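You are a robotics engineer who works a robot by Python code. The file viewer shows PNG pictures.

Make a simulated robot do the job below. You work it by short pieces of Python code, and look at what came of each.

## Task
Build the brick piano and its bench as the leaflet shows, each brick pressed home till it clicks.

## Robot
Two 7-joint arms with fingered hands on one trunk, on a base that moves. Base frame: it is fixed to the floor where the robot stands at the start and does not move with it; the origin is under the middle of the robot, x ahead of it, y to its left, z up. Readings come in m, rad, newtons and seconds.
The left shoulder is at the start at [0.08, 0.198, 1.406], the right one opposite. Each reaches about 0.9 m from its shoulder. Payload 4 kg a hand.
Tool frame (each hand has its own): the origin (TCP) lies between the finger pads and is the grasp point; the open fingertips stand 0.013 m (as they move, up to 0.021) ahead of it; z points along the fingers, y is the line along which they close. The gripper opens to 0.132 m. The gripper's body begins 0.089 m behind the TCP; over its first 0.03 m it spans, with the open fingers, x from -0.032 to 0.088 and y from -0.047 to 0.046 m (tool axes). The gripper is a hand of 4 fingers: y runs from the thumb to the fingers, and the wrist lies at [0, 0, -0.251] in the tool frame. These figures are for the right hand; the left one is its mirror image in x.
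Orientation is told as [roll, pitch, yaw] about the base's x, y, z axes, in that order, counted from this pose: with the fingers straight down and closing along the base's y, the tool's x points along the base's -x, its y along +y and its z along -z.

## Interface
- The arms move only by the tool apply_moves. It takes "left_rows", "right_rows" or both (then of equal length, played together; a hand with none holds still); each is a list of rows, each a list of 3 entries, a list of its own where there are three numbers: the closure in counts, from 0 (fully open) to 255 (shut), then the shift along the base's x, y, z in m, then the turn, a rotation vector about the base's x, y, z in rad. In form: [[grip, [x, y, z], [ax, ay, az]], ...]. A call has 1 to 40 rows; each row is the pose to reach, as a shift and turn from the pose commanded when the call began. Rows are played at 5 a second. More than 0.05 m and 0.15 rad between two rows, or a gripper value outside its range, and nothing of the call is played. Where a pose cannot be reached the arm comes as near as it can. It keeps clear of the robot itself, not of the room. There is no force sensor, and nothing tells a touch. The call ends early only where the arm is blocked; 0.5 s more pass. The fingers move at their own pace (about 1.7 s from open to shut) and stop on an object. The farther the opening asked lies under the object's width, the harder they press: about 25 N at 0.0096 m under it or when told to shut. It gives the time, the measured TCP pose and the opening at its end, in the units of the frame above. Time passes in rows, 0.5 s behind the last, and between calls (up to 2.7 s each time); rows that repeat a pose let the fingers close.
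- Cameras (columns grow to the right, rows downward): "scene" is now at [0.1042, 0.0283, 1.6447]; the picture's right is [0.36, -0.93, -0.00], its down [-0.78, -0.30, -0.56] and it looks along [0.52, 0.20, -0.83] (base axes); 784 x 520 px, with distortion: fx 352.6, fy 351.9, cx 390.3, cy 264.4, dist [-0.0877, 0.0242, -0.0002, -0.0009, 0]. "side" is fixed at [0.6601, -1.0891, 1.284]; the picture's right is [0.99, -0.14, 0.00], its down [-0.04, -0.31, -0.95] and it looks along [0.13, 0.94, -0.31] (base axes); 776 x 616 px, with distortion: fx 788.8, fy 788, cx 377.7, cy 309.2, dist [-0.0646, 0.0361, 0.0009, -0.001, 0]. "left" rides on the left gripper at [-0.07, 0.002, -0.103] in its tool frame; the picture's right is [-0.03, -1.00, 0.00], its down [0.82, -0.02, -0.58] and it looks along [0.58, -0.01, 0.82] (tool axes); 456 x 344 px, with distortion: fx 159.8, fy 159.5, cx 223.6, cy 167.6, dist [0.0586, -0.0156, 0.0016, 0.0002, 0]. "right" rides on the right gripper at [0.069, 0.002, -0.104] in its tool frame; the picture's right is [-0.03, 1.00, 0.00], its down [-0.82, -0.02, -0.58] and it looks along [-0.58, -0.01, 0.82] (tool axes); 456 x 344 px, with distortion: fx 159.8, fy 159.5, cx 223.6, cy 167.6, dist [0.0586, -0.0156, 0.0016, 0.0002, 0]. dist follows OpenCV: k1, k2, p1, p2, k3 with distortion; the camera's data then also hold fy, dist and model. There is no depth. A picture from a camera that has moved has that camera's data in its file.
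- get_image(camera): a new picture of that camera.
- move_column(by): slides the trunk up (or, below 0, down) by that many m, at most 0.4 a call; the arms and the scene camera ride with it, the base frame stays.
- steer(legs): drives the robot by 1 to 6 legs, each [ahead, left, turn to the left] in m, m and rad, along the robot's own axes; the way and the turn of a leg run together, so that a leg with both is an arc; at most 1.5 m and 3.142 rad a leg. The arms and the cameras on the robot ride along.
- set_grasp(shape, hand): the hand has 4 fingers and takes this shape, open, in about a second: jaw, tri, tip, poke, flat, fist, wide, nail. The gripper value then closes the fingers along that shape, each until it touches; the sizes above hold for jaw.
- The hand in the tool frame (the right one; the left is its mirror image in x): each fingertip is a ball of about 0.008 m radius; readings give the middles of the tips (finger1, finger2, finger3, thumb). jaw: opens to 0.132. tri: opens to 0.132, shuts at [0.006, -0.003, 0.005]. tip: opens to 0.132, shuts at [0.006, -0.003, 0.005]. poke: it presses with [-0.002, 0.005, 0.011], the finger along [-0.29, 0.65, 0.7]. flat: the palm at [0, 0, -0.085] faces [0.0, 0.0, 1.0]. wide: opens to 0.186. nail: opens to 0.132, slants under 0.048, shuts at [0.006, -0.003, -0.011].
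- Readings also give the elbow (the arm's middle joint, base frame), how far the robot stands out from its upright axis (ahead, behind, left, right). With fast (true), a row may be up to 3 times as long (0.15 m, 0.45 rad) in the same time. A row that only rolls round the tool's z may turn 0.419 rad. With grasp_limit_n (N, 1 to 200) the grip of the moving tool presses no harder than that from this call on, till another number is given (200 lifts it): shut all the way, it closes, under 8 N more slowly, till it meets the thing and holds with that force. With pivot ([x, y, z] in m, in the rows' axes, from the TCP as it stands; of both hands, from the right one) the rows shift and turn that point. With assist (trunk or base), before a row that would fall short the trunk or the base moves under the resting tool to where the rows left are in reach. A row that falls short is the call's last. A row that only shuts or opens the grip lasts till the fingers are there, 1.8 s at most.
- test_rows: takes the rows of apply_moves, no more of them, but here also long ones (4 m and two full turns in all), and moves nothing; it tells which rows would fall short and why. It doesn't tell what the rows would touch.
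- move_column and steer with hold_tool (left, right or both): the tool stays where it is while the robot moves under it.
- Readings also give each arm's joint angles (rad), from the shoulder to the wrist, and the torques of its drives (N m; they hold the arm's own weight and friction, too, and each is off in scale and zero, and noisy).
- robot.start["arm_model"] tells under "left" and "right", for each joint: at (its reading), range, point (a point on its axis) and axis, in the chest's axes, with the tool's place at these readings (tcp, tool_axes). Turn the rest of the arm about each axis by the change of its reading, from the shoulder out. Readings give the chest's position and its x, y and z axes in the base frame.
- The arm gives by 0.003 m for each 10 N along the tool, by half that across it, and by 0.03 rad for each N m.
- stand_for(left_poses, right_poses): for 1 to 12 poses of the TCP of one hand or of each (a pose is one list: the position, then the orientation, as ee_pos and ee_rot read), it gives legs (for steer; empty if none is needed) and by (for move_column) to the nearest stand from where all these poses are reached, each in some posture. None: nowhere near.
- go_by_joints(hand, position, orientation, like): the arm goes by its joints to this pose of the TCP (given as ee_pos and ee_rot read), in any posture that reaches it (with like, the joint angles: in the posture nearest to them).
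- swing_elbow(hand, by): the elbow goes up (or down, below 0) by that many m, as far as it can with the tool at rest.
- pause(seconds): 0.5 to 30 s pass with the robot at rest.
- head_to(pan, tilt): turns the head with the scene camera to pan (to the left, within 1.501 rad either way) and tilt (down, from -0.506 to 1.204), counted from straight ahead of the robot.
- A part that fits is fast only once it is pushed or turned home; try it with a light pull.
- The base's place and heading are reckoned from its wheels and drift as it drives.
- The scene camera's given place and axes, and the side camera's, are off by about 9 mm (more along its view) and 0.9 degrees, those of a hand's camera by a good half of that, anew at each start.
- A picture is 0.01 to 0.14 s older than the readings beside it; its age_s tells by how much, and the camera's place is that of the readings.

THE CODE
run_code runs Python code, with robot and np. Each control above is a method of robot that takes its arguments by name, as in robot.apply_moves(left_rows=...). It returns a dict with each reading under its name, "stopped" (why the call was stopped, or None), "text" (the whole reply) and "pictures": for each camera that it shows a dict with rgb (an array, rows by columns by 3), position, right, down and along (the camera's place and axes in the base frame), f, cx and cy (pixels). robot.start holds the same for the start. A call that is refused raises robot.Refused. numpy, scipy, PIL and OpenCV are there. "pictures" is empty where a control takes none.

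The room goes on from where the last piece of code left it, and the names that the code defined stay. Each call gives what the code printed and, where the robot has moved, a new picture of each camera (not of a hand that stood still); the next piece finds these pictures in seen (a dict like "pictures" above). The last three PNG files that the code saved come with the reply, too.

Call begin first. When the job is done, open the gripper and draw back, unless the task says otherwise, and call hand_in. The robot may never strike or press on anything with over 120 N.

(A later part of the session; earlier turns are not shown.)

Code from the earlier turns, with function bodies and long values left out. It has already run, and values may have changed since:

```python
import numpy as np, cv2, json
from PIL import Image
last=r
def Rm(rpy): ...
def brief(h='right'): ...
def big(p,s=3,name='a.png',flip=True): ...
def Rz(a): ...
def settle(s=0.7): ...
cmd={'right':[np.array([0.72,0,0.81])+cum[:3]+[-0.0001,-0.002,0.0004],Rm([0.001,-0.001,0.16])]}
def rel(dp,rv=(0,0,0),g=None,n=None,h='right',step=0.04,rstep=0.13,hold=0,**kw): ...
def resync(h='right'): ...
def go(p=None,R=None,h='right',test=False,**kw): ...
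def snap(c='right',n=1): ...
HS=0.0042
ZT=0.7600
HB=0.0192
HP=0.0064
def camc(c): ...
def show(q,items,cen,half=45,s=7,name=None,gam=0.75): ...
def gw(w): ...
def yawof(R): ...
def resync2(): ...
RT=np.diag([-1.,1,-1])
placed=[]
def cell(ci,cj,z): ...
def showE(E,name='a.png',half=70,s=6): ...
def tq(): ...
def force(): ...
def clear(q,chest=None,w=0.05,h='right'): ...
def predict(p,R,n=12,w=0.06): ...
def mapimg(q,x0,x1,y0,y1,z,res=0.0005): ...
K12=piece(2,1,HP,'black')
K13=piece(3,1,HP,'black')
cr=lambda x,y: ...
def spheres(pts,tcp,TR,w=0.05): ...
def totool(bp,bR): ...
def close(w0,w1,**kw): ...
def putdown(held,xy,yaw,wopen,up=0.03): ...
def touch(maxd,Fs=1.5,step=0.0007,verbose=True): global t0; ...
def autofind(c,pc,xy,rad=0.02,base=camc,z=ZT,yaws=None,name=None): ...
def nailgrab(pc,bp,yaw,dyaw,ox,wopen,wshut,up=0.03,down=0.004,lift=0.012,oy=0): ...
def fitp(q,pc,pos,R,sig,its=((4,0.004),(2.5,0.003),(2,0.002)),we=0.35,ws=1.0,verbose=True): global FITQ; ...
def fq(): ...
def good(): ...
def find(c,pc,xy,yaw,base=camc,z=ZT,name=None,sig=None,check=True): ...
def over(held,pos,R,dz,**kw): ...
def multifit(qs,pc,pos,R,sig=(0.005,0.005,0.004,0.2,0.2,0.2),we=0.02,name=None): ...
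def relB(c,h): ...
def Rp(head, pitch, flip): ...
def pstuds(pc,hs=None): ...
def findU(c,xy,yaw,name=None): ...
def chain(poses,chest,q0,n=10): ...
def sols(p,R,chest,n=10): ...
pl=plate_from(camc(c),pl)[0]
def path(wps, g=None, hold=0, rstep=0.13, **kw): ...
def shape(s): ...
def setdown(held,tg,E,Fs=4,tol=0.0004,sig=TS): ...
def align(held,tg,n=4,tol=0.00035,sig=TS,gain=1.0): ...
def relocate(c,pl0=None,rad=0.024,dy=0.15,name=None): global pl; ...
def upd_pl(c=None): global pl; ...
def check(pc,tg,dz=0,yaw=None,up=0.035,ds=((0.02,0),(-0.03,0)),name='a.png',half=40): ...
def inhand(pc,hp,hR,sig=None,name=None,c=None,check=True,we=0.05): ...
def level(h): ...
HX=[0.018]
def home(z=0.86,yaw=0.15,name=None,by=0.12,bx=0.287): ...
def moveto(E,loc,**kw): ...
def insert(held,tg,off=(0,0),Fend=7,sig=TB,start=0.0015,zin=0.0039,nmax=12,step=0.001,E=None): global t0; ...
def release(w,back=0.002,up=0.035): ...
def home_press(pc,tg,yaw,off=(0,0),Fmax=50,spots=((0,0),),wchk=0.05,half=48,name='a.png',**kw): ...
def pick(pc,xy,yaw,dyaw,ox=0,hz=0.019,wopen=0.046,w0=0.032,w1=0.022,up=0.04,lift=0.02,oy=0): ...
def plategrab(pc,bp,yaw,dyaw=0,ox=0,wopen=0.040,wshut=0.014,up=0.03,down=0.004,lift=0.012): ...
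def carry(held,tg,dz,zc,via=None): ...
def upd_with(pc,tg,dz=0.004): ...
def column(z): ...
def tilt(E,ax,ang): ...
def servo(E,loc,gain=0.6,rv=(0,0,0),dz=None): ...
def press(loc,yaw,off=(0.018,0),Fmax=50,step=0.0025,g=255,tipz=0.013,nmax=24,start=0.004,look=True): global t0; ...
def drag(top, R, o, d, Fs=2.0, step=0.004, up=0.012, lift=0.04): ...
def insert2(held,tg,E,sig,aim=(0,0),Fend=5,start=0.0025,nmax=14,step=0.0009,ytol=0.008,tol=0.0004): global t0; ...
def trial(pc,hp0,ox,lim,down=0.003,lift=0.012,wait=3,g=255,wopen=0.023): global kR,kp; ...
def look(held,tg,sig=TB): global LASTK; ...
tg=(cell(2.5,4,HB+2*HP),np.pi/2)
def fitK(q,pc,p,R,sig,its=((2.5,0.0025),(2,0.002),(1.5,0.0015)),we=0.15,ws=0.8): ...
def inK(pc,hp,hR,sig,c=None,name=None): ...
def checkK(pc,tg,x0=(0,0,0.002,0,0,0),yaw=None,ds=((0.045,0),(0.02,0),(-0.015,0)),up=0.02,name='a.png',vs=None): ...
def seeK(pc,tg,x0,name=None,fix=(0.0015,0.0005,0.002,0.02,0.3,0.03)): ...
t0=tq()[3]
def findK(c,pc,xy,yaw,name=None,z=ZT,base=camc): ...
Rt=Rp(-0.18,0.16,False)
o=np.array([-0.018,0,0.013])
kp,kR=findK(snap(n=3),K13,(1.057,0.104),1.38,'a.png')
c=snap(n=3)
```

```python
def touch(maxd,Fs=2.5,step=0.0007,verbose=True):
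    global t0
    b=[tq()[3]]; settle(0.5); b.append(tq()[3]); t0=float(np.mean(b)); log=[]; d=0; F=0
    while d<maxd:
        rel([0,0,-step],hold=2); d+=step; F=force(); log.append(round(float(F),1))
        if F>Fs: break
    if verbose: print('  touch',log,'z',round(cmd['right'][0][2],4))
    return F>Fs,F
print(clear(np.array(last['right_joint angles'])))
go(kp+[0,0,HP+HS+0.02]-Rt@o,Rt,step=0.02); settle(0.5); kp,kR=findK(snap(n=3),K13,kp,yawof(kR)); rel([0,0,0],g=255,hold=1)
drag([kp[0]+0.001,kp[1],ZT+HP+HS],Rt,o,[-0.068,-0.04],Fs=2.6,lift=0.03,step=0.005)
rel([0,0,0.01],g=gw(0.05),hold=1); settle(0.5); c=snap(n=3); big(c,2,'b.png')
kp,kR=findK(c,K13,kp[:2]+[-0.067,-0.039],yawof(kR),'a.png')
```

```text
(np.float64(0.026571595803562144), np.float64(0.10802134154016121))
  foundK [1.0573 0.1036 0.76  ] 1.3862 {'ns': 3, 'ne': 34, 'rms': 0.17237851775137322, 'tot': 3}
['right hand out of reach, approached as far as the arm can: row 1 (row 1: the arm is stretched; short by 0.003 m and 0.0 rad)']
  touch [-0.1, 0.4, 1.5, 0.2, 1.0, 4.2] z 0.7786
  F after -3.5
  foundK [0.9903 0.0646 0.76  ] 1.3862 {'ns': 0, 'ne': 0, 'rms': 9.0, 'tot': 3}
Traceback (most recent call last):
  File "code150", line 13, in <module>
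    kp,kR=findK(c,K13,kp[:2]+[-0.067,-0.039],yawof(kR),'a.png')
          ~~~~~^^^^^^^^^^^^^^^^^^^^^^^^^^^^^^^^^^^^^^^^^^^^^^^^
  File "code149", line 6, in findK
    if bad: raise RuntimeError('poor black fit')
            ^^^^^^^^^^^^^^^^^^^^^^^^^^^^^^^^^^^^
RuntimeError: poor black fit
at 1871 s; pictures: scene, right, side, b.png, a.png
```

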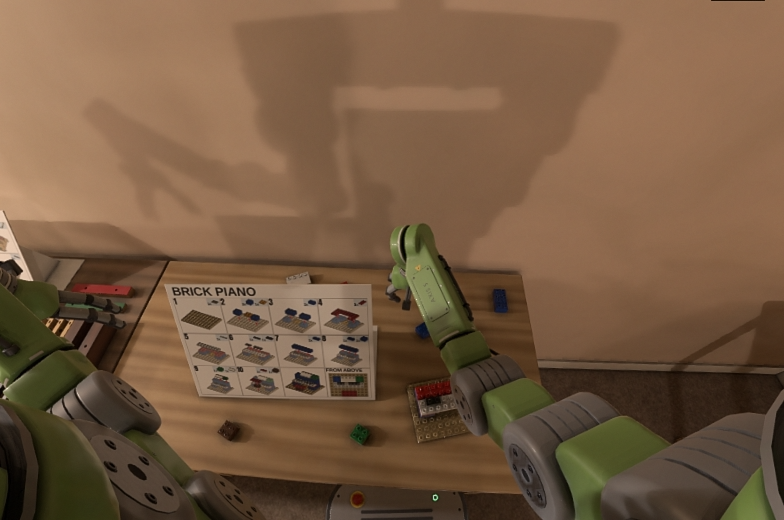

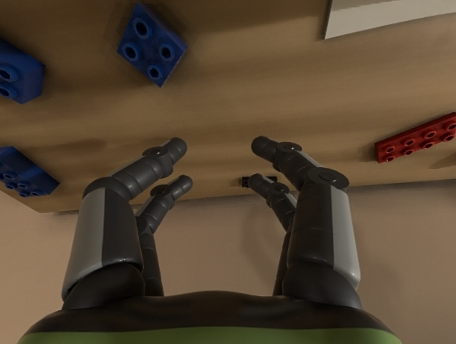

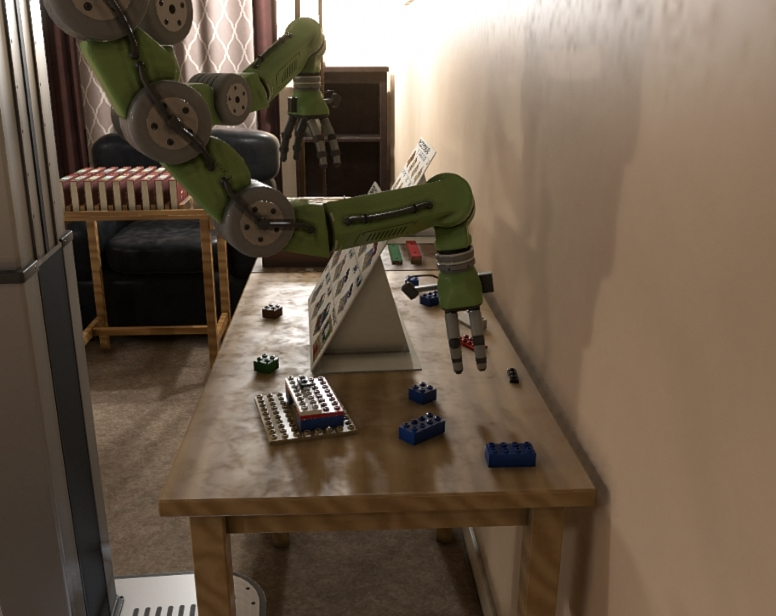

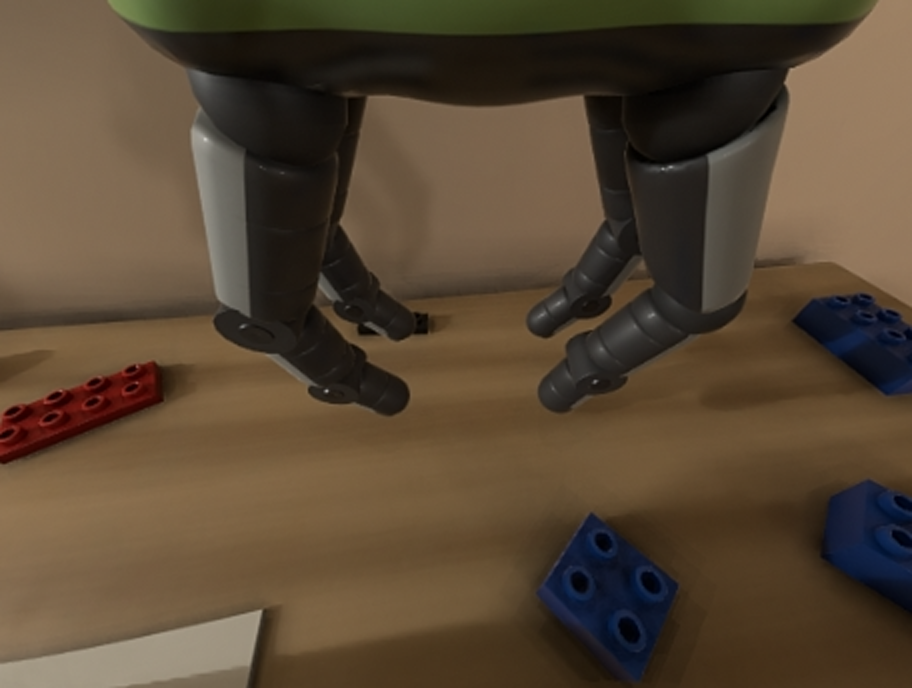

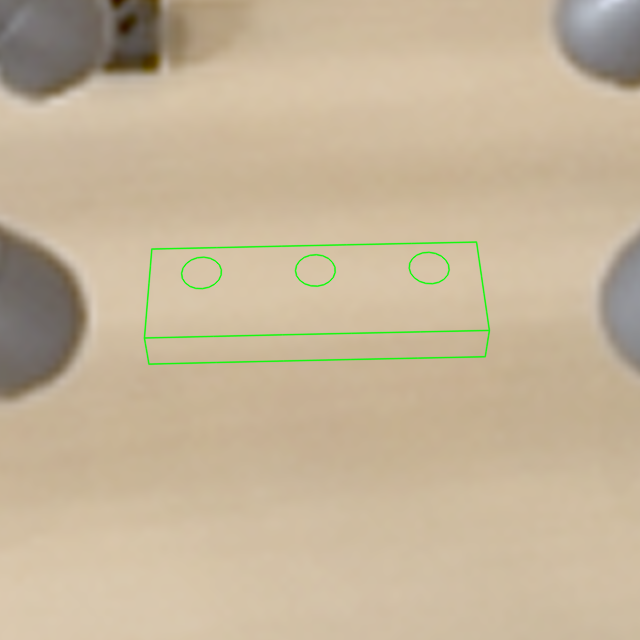

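```python
rel([0,0,0.06]); resync('left'); rel([0,0,0.04],h='left'); print(last['chest position']); column(1.29); resync2()
predict(kp*0+[1.039,0.105,0.78],Rt,w=0)
kp=np.array([1.0573,0.1036,ZT]); kR=Rz(1.386)
go(kp+[0,0,HP+HS+0.018]-Rt@o,Rt,step=0.02); resync2(); kp,kR=findK(snap(n=3),K13,kp,yawof(kR)); rel([0,0,0],g=255,hold=1); brief()
drag([kp[0]+0.001,kp[1],ZT+HP+HS],Rt,o,[-0.068,-0.04],Fs=2.6,lift=0.03,step=0.005)
rel([0,0,0.01],g=gw(0.05),hold=1); settle(0.5); c=snap(n=3); big(c,2,'b.png')
kp,kR=findK(c,K13,kp[:2]+[-0.067,-0.039],yawof(kR),'a.png')
```

```text
[0.3904, 0.1172, 1.3579]
chest [0.3898, 0.1164, 1.2928]
resync [-0.5  0.5 -0.1] [-0.  0.  0.]
  predict: ik err 0.0 leaflet 0.035 (end 0.035 ) wall 0.026 q [-0.35  0.82 -0.08  0.8   2.56  1.67  1.61]
resync [-1.1  0.8 -0.7] [-0.  0. -5.]
  foundK [1.0572 0.1044 0.76  ] 1.3881 {'ns': 3, 'ne': 25, 'rms': 0.16004160015793795, 'tot': 3}
right [1.037, 0.1077, 0.7987] [0.0, -0.16, -0.185] w 0.0001 q [-0.351, 0.775, -0.04, 0.871, 2.513, 1.768, 1.564] base [0.3856, 0.1141, 0.0] t 1880.2
  touch [0.8, 2.8] z 0.7816
  F after -0.1
  foundK [0.9902 0.0654 0.76  ] 1.3881 {'ns': 0, 'ne': 0, 'rms': 9.0, 'tot': 3}
Traceback (most recent call last):
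  File "code151", line 7, in <module>
    kp,kR=findK(c,K13,kp[:2]+[-0.067,-0.039],yawof(kR),'a.png')
          ~~~~~^^^^^^^^^^^^^^^^^^^^^^^^^^^^^^^^^^^^^^^^^^^^^^^^
  File "code149", line 6, in findK
    if bad: raise RuntimeError('poor black fit')
            ^^^^^^^^^^^^^^^^^^^^^^^^^^^^^^^^^^^^
RuntimeError: poor black fit
at 1893 s; pictures: scene, left, side, b.png, a.png
```

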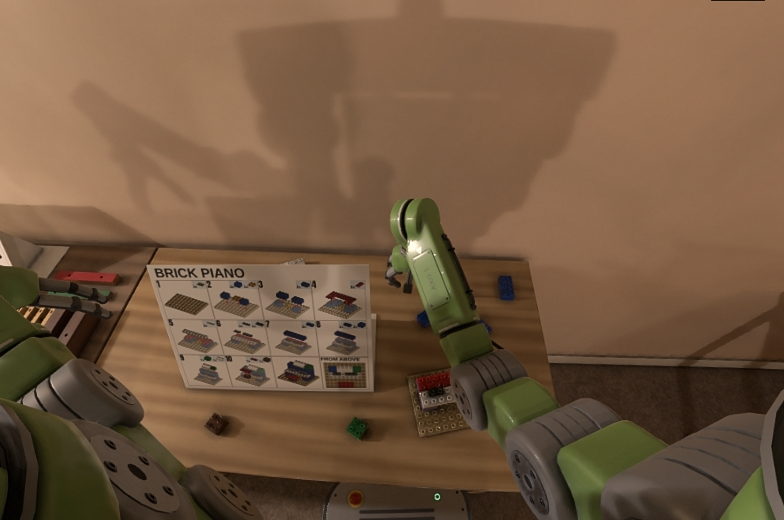

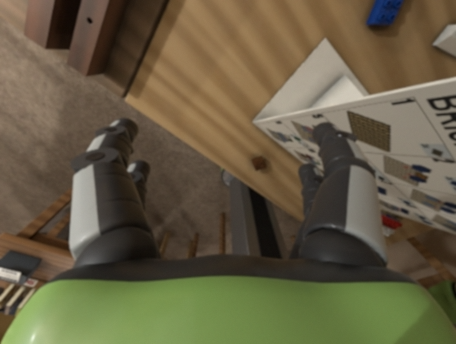

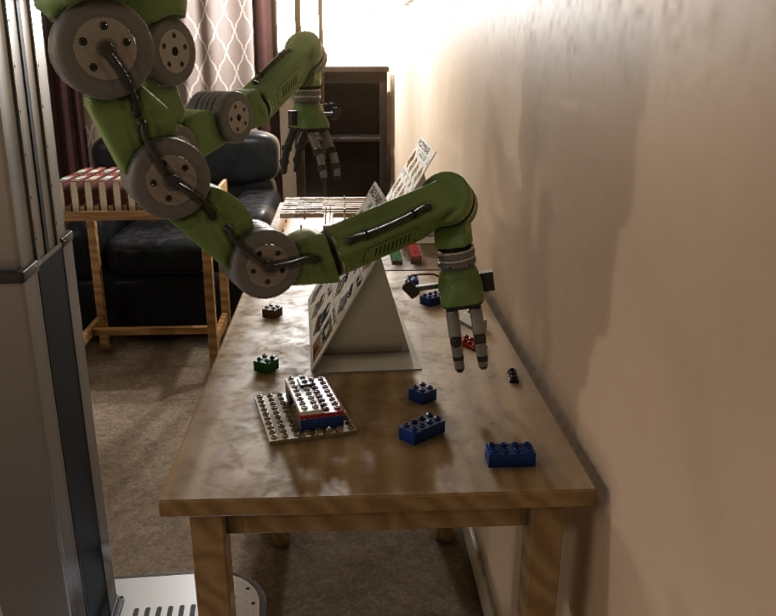

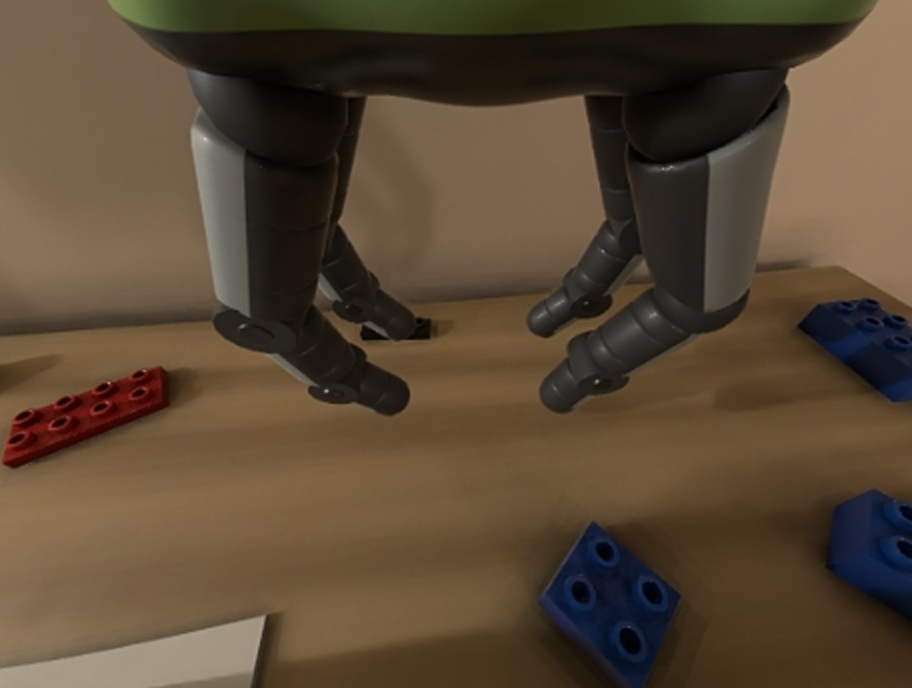

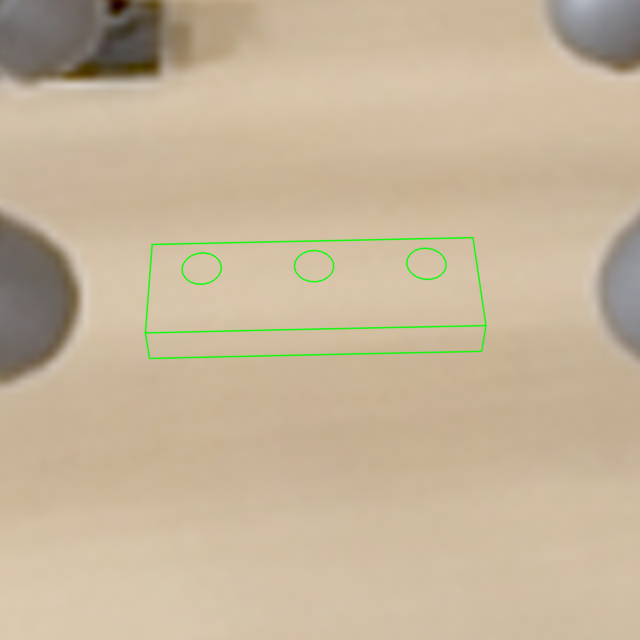

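```python
kp=np.array([1.0572,0.1044,ZT]); Rt=Rp(-0.18,0.13,False)
go(kp+[0,0,HP+HS+0.018]-Rt@o,Rt,step=0.02); resync2(); kp,kR=findK(snap(n=3),K13,kp,1.388); rel([0,0,0],g=255,hold=1)
hv=np.array([np.cos(-0.18),np.sin(-0.18),0])
pt=kp+0.0125*hv-Rt@np.array([-0.018,0,0.005]); pt[2]=ZT+0.0015-(Rt@np.array([0.018,0,0.013]))[2]; print(pt,(pt+Rt@[-0.018,0,0.005]))
predict(pt,Rt,w=0)
go(pt+[0,0,0.012],step=0.01); go(pt,step=0.004); settle(0.5); c=snap(); a0=show(camc(c),[(K13,kp,kR)],kp,45,6,gam=0.5)
rel(-0.02*hv,step=0.004); settle(0.5); c=snap(); a1=show(camc(c),[(K13,kp-0.017*hv,kR)],kp-0.017*hv,45,6,gam=0.5)
Image.fromarray(np.hstack([a0,a1])).save('a.png')
```

```text
resync [ 0.3 -0.2 -0.8] [ 0.4 -3.1  5.1]
  foundK [1.0561 0.1042 0.76  ] 1.3785 {'ns': 3, 'ne': 28, 'rms': 0.10606096616320128, 'tot': 3}
[1.0502 0.1053 0.7767] [1.0684 0.102  0.7741]
  predict: ik err 0.0 leaflet 0.039 (end 0.043 ) wall 0.011 q [-0.33  0.96 -0.14  0.61  2.62  1.56  1.64]
at 1903 s; pictures: scene, right, side, a.png
```

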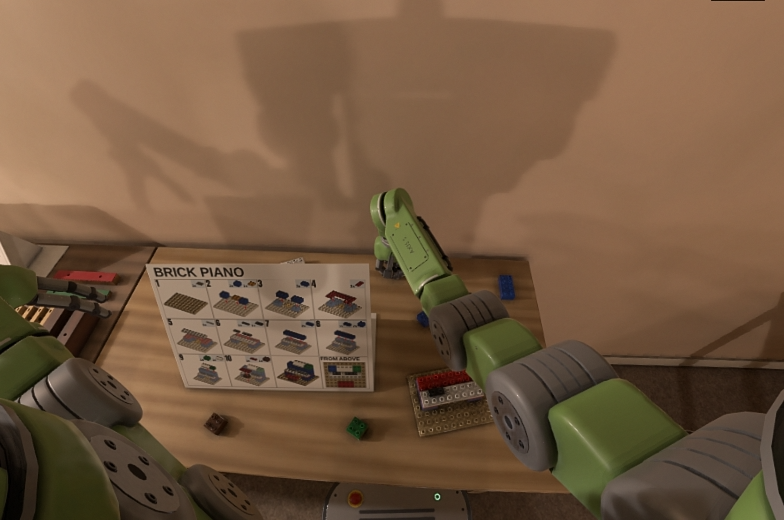

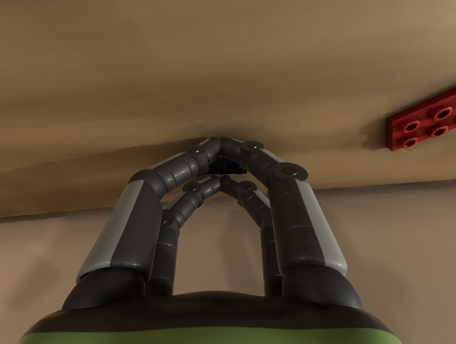

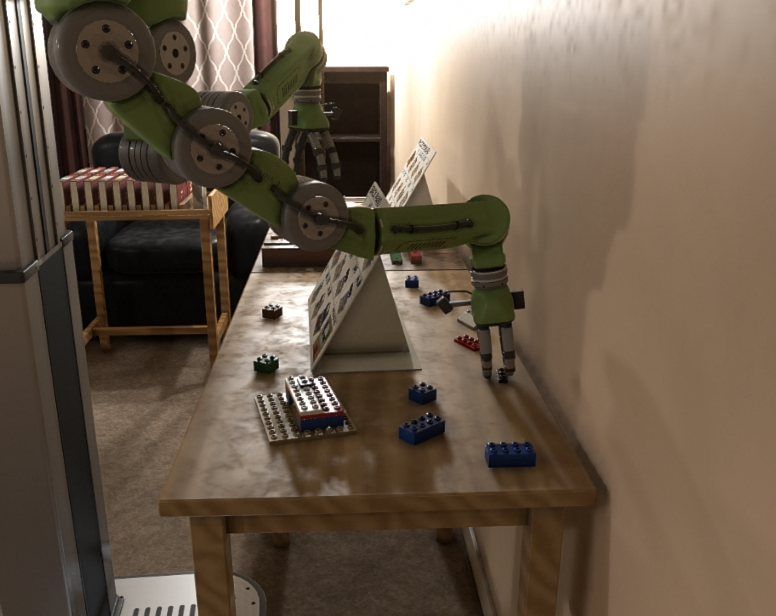

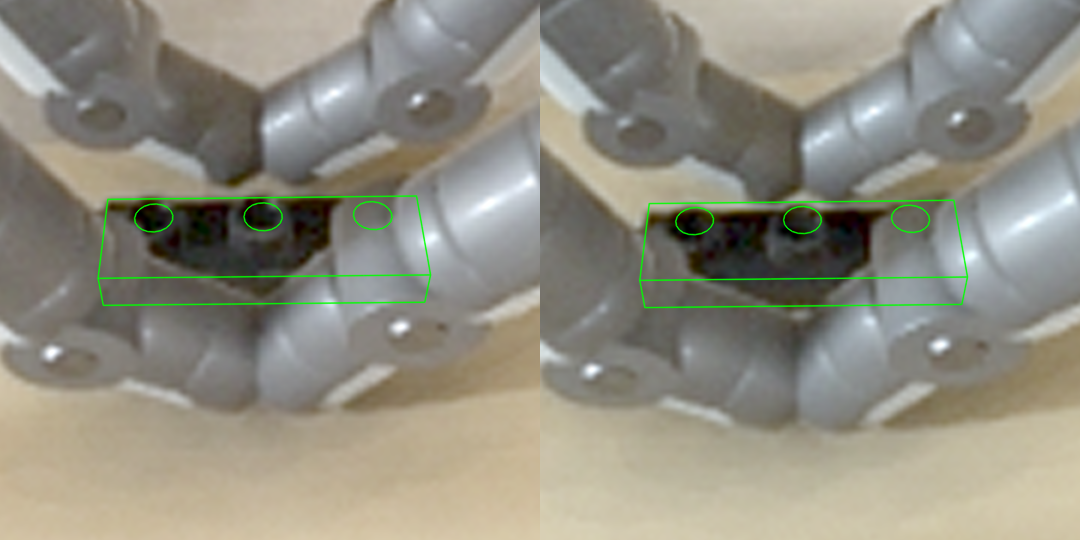

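```python
predict(cmd['right'][0]-0.04*hv,Rt,w=0)
rel(-0.04*hv,step=0.005); rel(0.003*hv); rel([0,0,0.035],step=0.01)
go([0.95,0.04,0.85],[0,0,0.6]); shape('nail'); kp=kp-0.058*hv
go([0.96,0.05,0.84],[0,0,1.38],g=gw(0.026),hold=3); go(kp+[0,0,0.03],[0,0,1.38]); resync2()
kp,kR=findK(snap(n=3),K13,kp,1.38,'a.png'); brief()
```

```text
predict: ik err 0.0 leaflet 0.015 (end 0.015 ) wall 0.035 q [-0.39  0.61  0.01  1.04  2.47  1.88  1.54]
resync [ 1.4  0.2 -0.3] [-0.2  9.2 -5. ]
  foundK [1.002  0.1148 0.76  ] 1.4258 {'ns': 3, 'ne': 60, 'rms': 0.12794268641889583, 'tot': 3}
right [1.0004, 0.1144, 0.7901] [0.009, 0.002, 1.375] w 0.025 q [-0.349, 0.742, 0.082, 0.747, 2.527, 1.916, -0.072] base [0.3856, 0.1141, 0.0] t 1914.7
at 1915 s; pictures: scene, right, side, a.png
```

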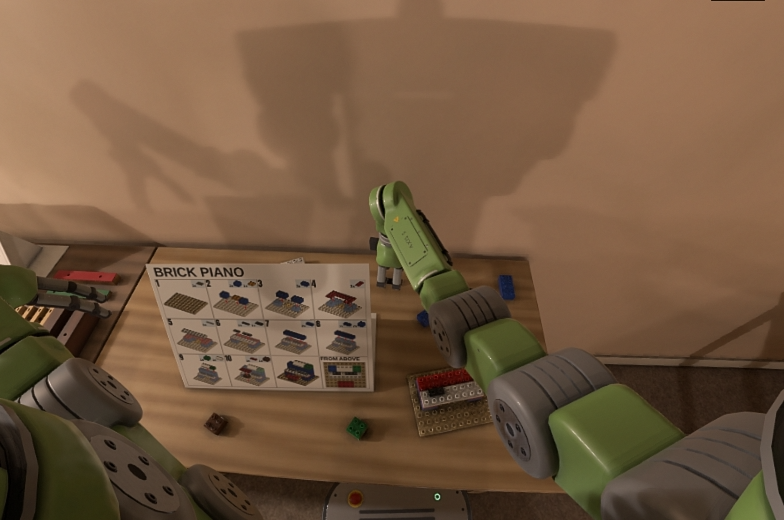

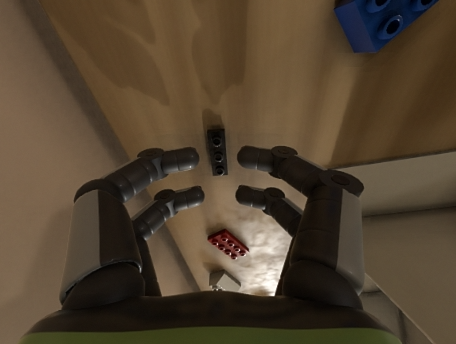

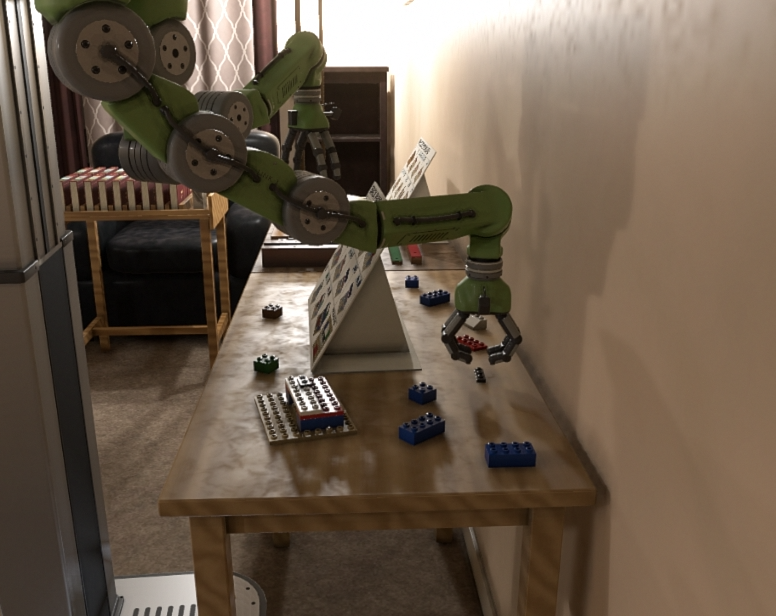

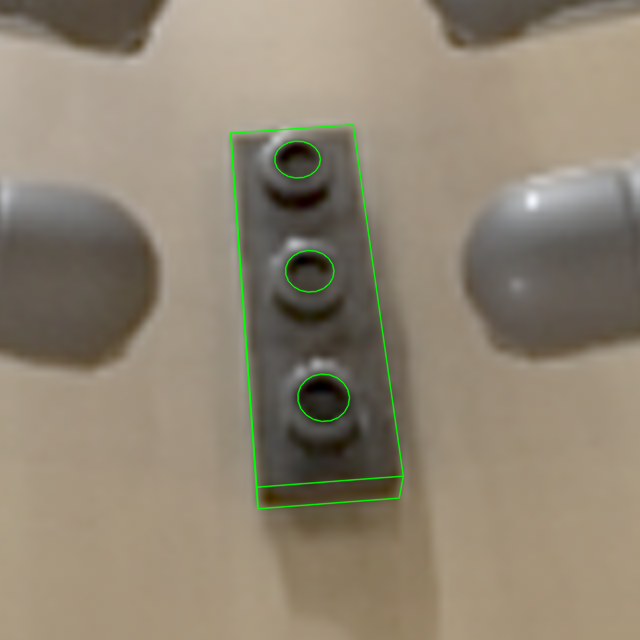

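```python
Rt=Rm([0,0,yawof(kR)]); go(kp+[0,0,0.008],Rt,step=0.01); settle(0.5); kp,kR=findK(snap(n=3),K13,kp,yawof(kR))
Rt=Rm([0,0,yawof(kR)]); go(kp+[0,0,0.001],Rt,g=gw(0.023),step=0.004,hold=2); settle(0.5)
ok,F=touch(0.009,3,step=0.001); rel([0,0,-0.003],hold=2); settle(0.5); F=force(); print('down',round(F,1))
h0,a0=inK(K13,np.array([0,0,-0.003]),RT,[0.004,0.004,0.001,1e-4,1e-4,0.15]); HX[0]=h0[1][0]
TK3=[0.0003,0.004,0.004,0.03,0.02,0.15]
rel([0,0,0],g=255,hold=4,grasp_limit_n=5); h1,a1=inK(*h0,TK3)
rel([0,0,F/2200+0.010],step=0.008); h2,a2=inK(*h1,TK3); print(cmd['right'][0])
hs=[h2]; ims=[a0,a1,a2]
for i in range(3):
    settle(2); h,a=inK(*hs[-1],TK3); hs.append(h); ims.append(a)
Image.fromarray(np.vstack([np.hstack(ims[:3]),np.hstack(ims[3:])])).save('a.png'); print(snap()['tips'])
```

```text
foundK [1.0022 0.1145 0.76  ] 1.4213 {'ns': 3, 'ne': 56, 'rms': 0.11047289167151463, 'tot': 3}
  touch [-1.4, 0.2, 0.5, -0.5, 1.5, 4.1] z 0.755
down 9.2
  inK [-0.75 -0.2  -2.93] [-0. -0. -7.] w 0.0227 3 42 0.11 t 1924.3
  inK [-0.8  -0.97 -3.74] [  0. -14.   9.] w 0.0143 3 0 0.04 t 1925.5
  inK [-0.92 -1.06  0.27] [  3. -21.  15.] w 0.0129 3 34 0.04 t 1926.4
[1.0022 0.1145 0.7662]
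  inK [-1.   -1.07  0.33] [  1. -25.  15.] w 0.0129 3 35 0.04 t 1928.4
  inK [-1.11 -1.27  0.5 ] [ 12. -30.  17.] w 0.0128 3 33 0.08 t 1930.4
  inK [-1.2 -1.2  0.6] [ 17. -33.  17.] w 0.0128 3 33 0.08 t 1932.4
[[ 0.0185  0.0121 -0.0121]
 [-0.0185  0.0131 -0.0122]
 [-0.0186 -0.0146 -0.0112]
 [ 0.0181 -0.0144 -0.0123]]
at 1932 s; pictures: scene, right, side, a.png
```

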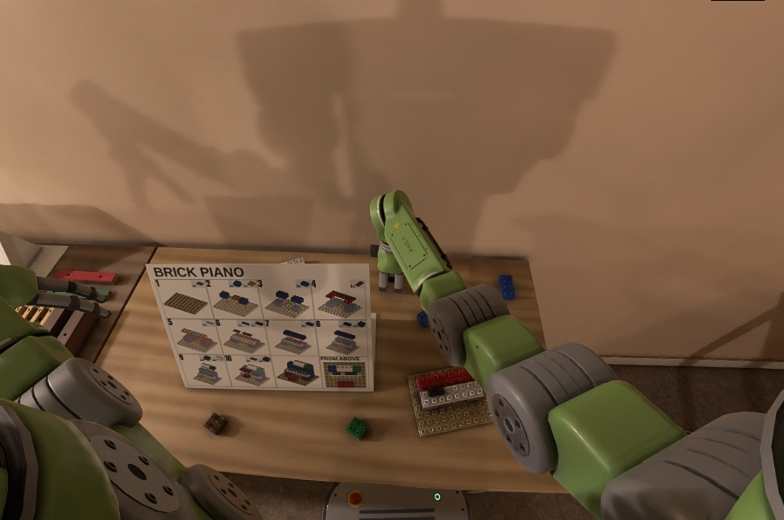

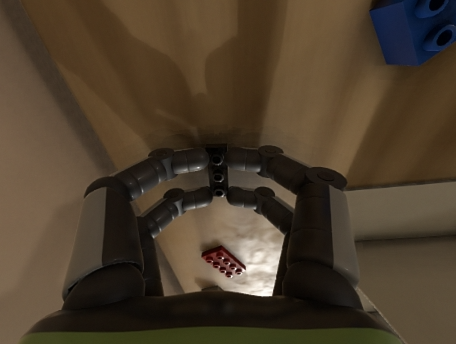

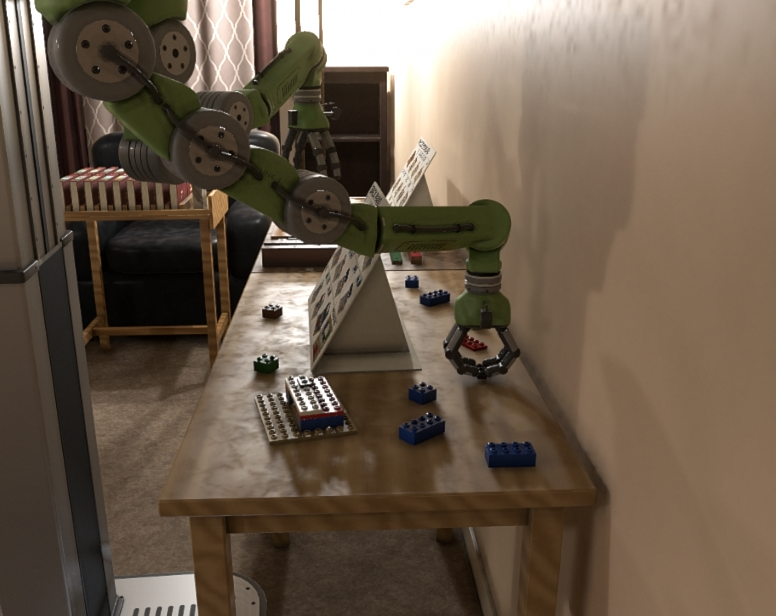

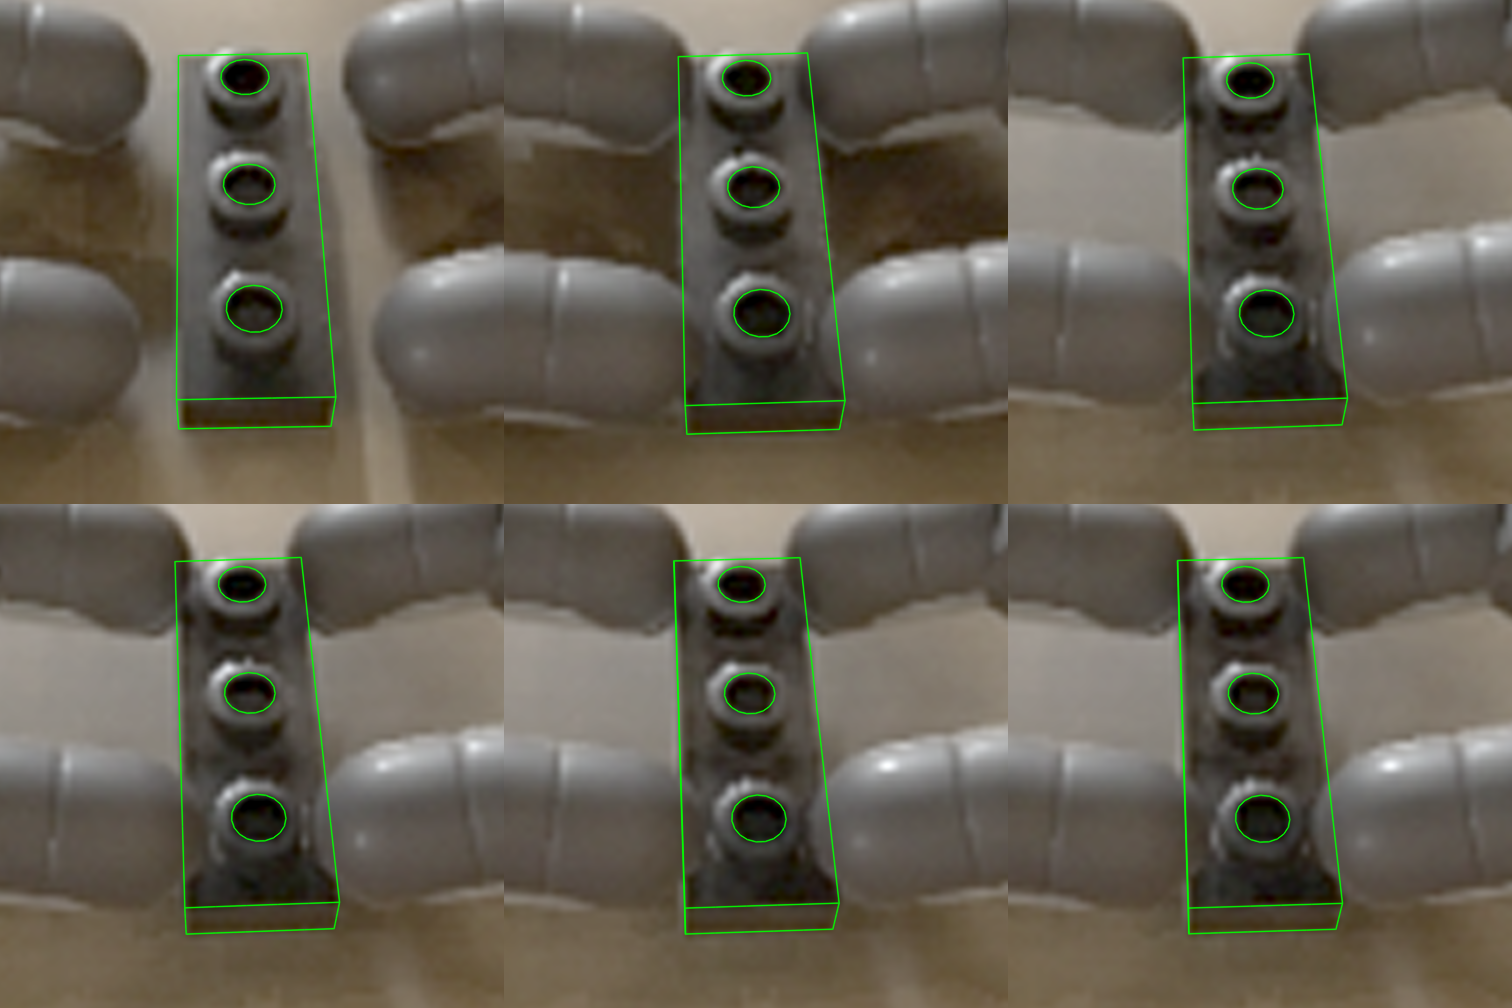

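```python
held=level(hs[-1]); HX[0]=-0.0008; TK3=[1e-5,0.004,0.004,0.02,0.015,0.15]
path([(cmd['right'][0]+[0,-0.01,0.035],None,0.015),([0.96,0.0,0.80],None,0.03)]); column(1.34)
tg=(cell(6,4,HB+2*HP),np.pi/2)
carry(held,tg,0.012,0.835); upd_with(K13,tg,0.012)
held,E=look(held,tg,TK3); a0=LASTK
held,E=insert2(held,tg,E,TK3,aim=(0,0.0003),Fend=1.9,ytol=0.012,nmax=9,step=0.0008); showE(E,'b.png',half=50,s=7)
Image.fromarray(np.hstack([a0,LASTK])).save('a.png')
```

```text
chest [0.3898, 0.1163, 1.3381]
  plate shift [-0.3  0.3 -0.4] 13.0 21 0.14
  e [ 0.1  -0.8  12.11] r [ 11.  -0. -18.] hp [-0.9 -1.4  0.9] 3 30 0.06 | n 21 0.14 t-c [-0.  -0.   0.4]
  e [-0.15 -0.02  6.85] r [15.  1.  1.] hp [-0.9 -1.3  0.8] 3 28 0.12 | n 22 0.16 t-c [ 0.  -0.4  0.5]
   F  0.2  e [ 0.75 -0.57  5.81] r [13. -2.  7.] hp [-0.9 -1.4  0.7] 3 26 0.08 | n 22 0.17 t-c [ 0.8 -1.   0.2]
   F  0.4  e [0.73 0.31 4.46] r [12.  0.  6.] hp [-0.9 -1.4  0.7] 3 24 0.07 | n 22 0.17 t-c [ 1.2 -0.5 -0.4]
   F  0.6  e [-0.36  0.33  4.12] r [12.  3.  8.] hp [-0.9 -1.3  0.7] 3 27 0.07 | n 21 0.17 t-c [ 0.5 -0.6  0.1]
   F  1.7  e [-0.7   0.1   3.12] r [ 9.  8. -1.] hp [-0.9 -1.3  0.5] 3 30 0.08 | n 22 0.17 t-c [ 0.1 -0.8 -0.3]
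   F  1.8  e [-0.66  0.11  3.13] r [ 8.  6. -5.] hp [-0.9 -1.3  0.5] 3 29 0.08 | n 22 0.17 t-c [ 0.1 -0.8  0.5]
   F  4.7  e [-0.42  0.15  3.07] r [11.  5. -2.] hp [-0.9 -1.5  0.5] 3 30 0.09 | n 22 0.15 t-c [ 0.1 -0.8  1.2]
at 1948 s; pictures: scene, right, left, side, b.png, a.png
```

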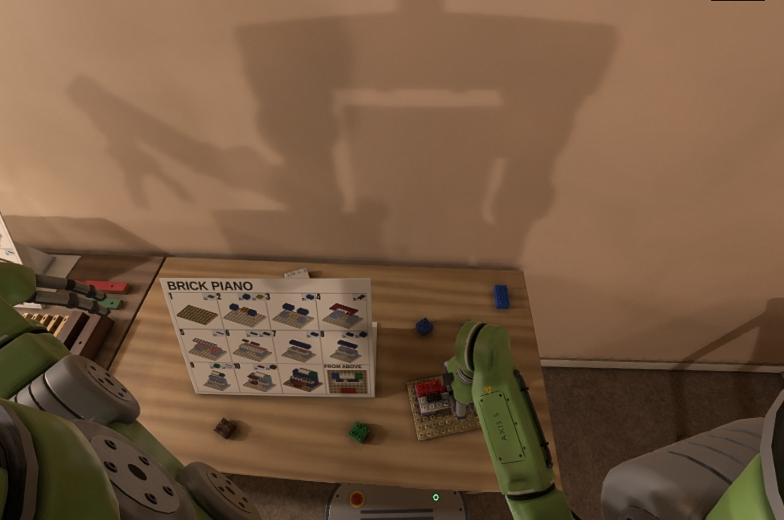

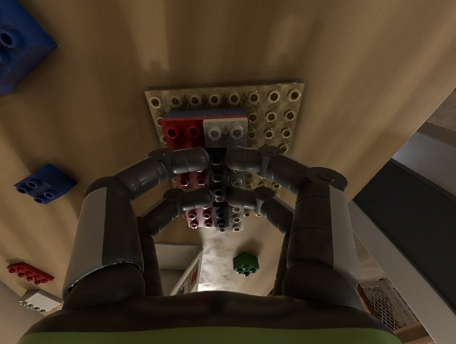

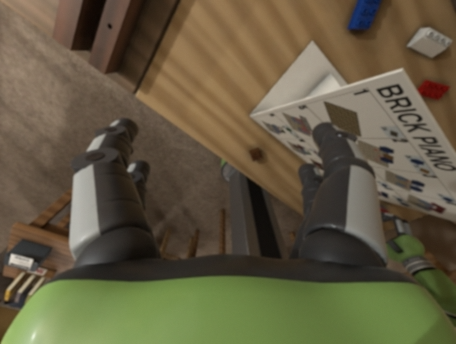

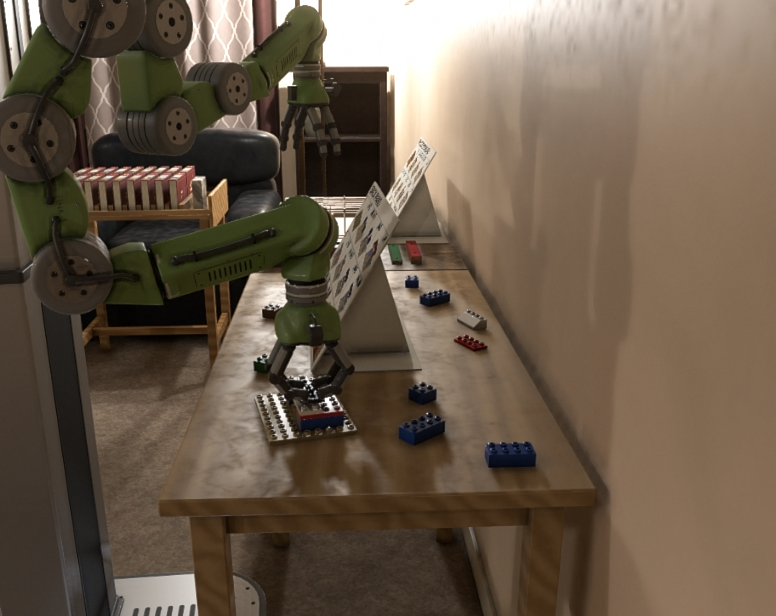

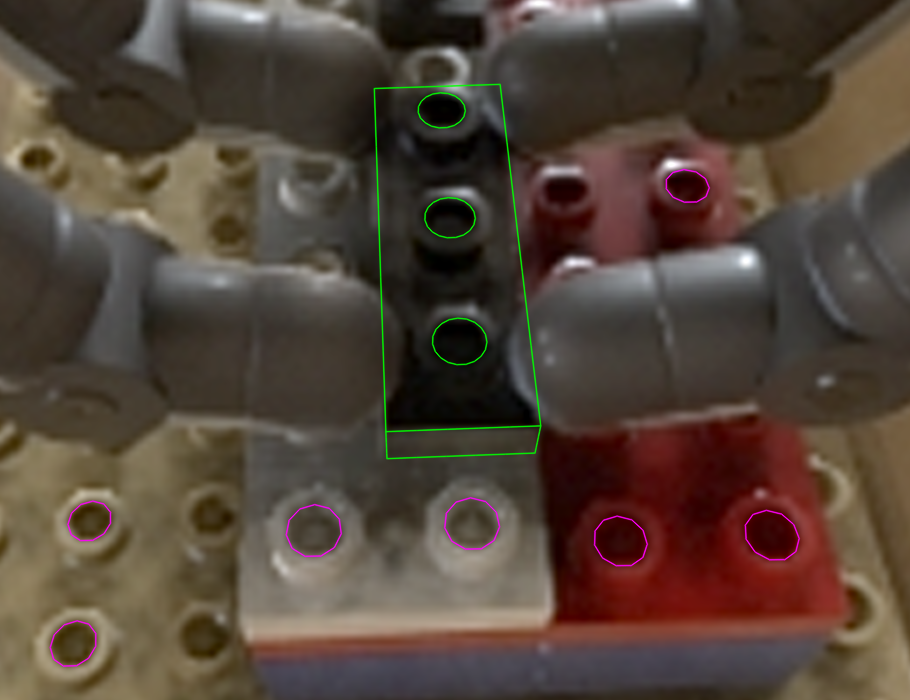

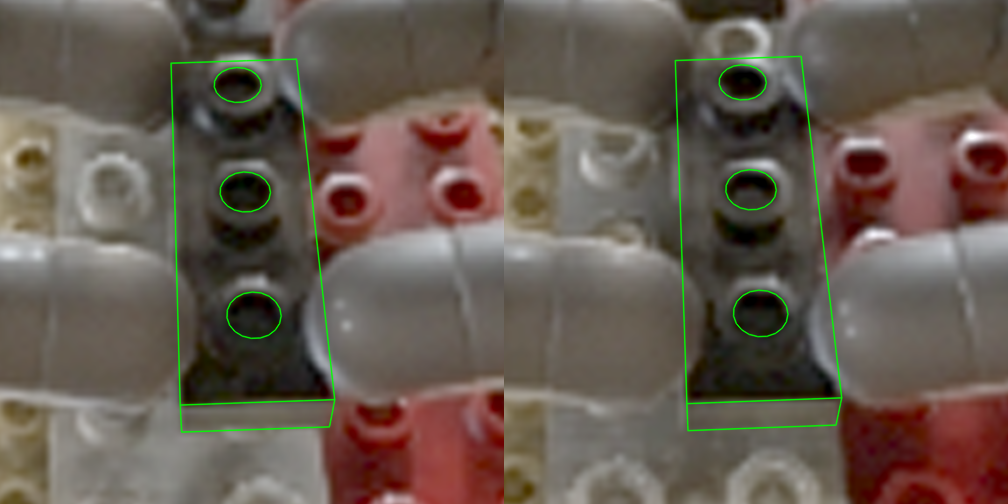

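```python
def lower(held,tg,sig,aim,zc,tries=5,tol=0.00035,ytol=0.012,Fc=1.9):
    # hover 1 mm over the estimated touch height zc, align, then sink; on a bad touch lift again
    global t0
    held,E=look(held,tg,sig)
    for k in range(tries):
        for i in range(5):
            servo(E,[aim[0],aim[1],zc+0.0009],0.6,dz=zc+0.0009-E['e'][2] if i==0 and E['e'][2]>zc+0.0003 else (max(force(),0)/2200+0.0009 if i==0 else None)); held,E=look(held,tg,sig)
            if np.linalg.norm(E['e'][:2]-aim)<0.0005 and abs(E['er'][2])<ytol: break
        t0=tq()[3]
        for i in range(4):
            servo(E,[aim[0],aim[1],0],0.5,dz=-0.0009); F=force(); print('   F %4.1f'%F,end=''); held,E=look(held,tg,sig)
            if F>Fc: break
        if abs(E['e'][0]-aim[0])<tol and E['e'][2]<zc-0.0003: return held,E,True
    return held,E,False
held,E,ok=lower(held,tg,TK3,np.array([0,0.00075]),0.0031,tries=3); print(ok); showE(E,'b.png',half=50,s=7)
```

```text
e [-0.41  0.14  3.07] r [11.  6. -2.] hp [-0.9 -1.5  0.5] 3 30 0.09 | n 22 0.16 t-c [ 0.1 -0.8  1.2]
  e [ 0.15 -0.2   4.43] r [ 6.  5. -6.] hp [-0.8 -1.3  0.5] 3 27 0.1 | n 23 0.17 t-c [ 0.7 -1.4 -0.5]
  e [0.34 0.62 4.18] r [ 7. -0.  5.] hp [-0.9 -1.2  0.4] 3 22 0.09 | n 22 0.17 t-c [ 1.  -1.1 -0.6]
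   F -0.3  e [-0.75  0.67  3.84] r [ 9.  3. 13.] hp [-0.9 -1.3  0.5] 3 24 0.11 | n 22 0.16 t-c [ 0.1 -1.3  0. ]
   F  1.1  e [0.  0.5 2.9] r [14. -4.  1.] hp [-0.9 -1.2  0.4] 3 26 0.09 | n 23 0.16 t-c [ 0.6 -1.5 -0. ]
   F  1.2  e [0.43 1.46 2.  ] r [ 2. -1. -1.] hp [-0.8 -1.5  0.4] 3 27 0.05 | n 22 0.15 t-c [ 0.5 -0.6 -0. ]
   F  4.0  e [0.39 1.49 1.92] r [ 3. -2.  1.] hp [-0.8 -1.5  0.3] 3 28 0.09 | n 22 0.16 t-c [ 0.7 -0.2  0.6]
  e [0.58 1.43 2.06] r [ 7. -0. -5.] hp [-0.8 -1.7  0.6] 3 27 0.07 | n 22 0.15 t-c [ 0.8  0.3 -1.6]
  e [-0.42  1.08  4.33] r [ 0. -4. -0.] hp [-0.8 -1.5  0.5] 3 30 0.08 | n 22 0.17 t-c [ 0.4  0.3 -0.6]
  e [-0.46  1.09  4.35] r [ 0. -4. -0.] hp [-0.8 -1.5  0.5] 3 30 0.09 | n 22 0.16 t-c [ 0.1  0.4 -0.4]
  e [-0.44  1.1   4.34] r [ 1. -4.  0.] hp [-0.8 -1.5  0.5] 3 30 0.09 | n 22 0.16 t-c [-0.2  0.6 -0.2]
  e [0.09 0.78 4.18] r [ 1. -3. -5.] hp [-0.8 -1.1  0.3] 3 20 0.05 | n 23 0.16 t-c [ 0.5  0.6 -0.4]
   F  0.2  e [-0.08  0.48  3.47] r [ 1. -1. -4.] hp [-0.8 -1.1  0.3] 3 21 0.04 | n 23 0.16 t-c [ 0.4  0.3 -0.2]
   F  0.7  e [-0.16  0.41  3.25] r [ 2. -2. -6.] hp [-0.8 -1.1  0.4] 3 21 0.06 | n 23 0.16 t-c [0.3 0.1 0.6]
   F  3.8  e [-0.09  0.38  2.98] r [ 7. -1. -3.] hp [-0.9 -1.1  0.3] 3 24 0.09 | n 23 0.15 t-c [ 0.3 -0.2  1.1]
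  e [-0.02  1.11  4.09] r [ 5. -1.  5.] hp [-0.9 -1.2  0.4] 3 20 0.09 | n 23 0.15 t-c [ 0.1  0.3 -0.3]
   F -0.0  e [0.24 1.01 3.54] r [7. 6. 2.] hp [-0.9 -1.6  0.6] 3 23 0.08 | n 22 0.16 t-c [-0.   0.4  0.2]
   F  1.6  e [0.06 1.05 2.67] r [9. 4. 6.] hp [-0.9 -1.4  0.4] 3 24 0.12 | n 23 0.16 t-c [0.1 0.5 0.1]
   F  2.4  e [0.23 1.41 1.97] r [8. 2. 0.] hp [-0.9 -1.3  0.4] 3 20 0.11 | n 23 0.15 t-c [0.3 1.1 0.3]
True
at 1967 s; pictures: scene, side, b.png
```

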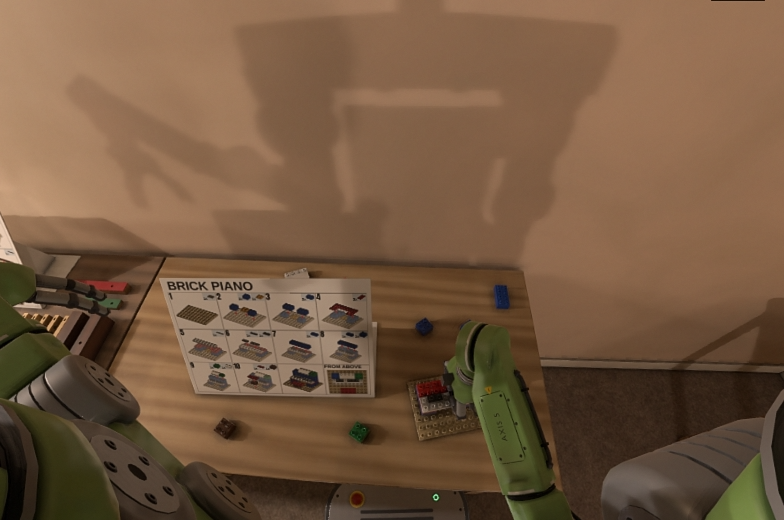

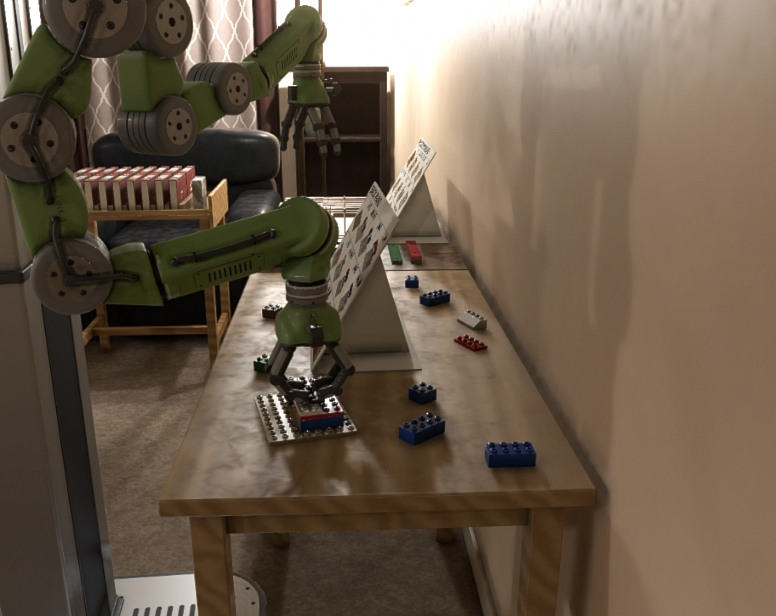

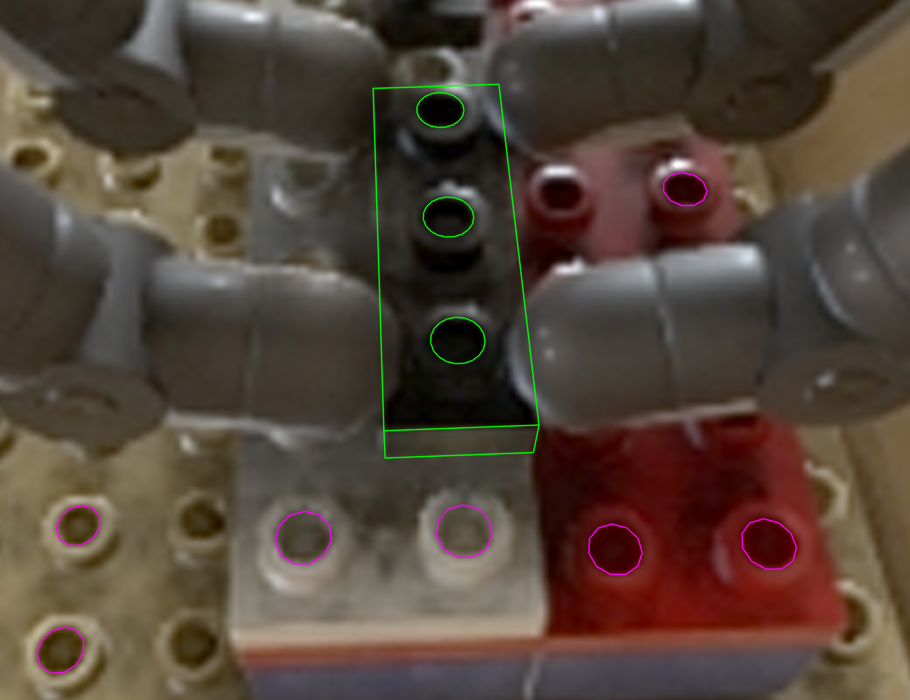

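```python
rel([0,0,0.0007],hold=1); rel([0,0,0],g=gw(0.023),hold=2,grasp_limit_n=200); rel([0,0,0.03],step=0.008); rel([0,0,0],g=gw(0.045),hold=1); settle(0.5); upd_with(K13,tg)
x,vs=checkK(K13,tg,x0=(0,0,0.0035,0,0,0))
```

```text
plate shift [ 0.4 -0.9  0.8] -6.3 40 0.15
CHECKK mm [0.91 0.19 3.08] mrad [ -2. -82.  -9.] [(74, 3), (61, 3), (38, 3)] [(44, 0.11), (37, 0.14), (33, 0.13)]
at 1976 s; pictures: scene, right, side, a.png
```

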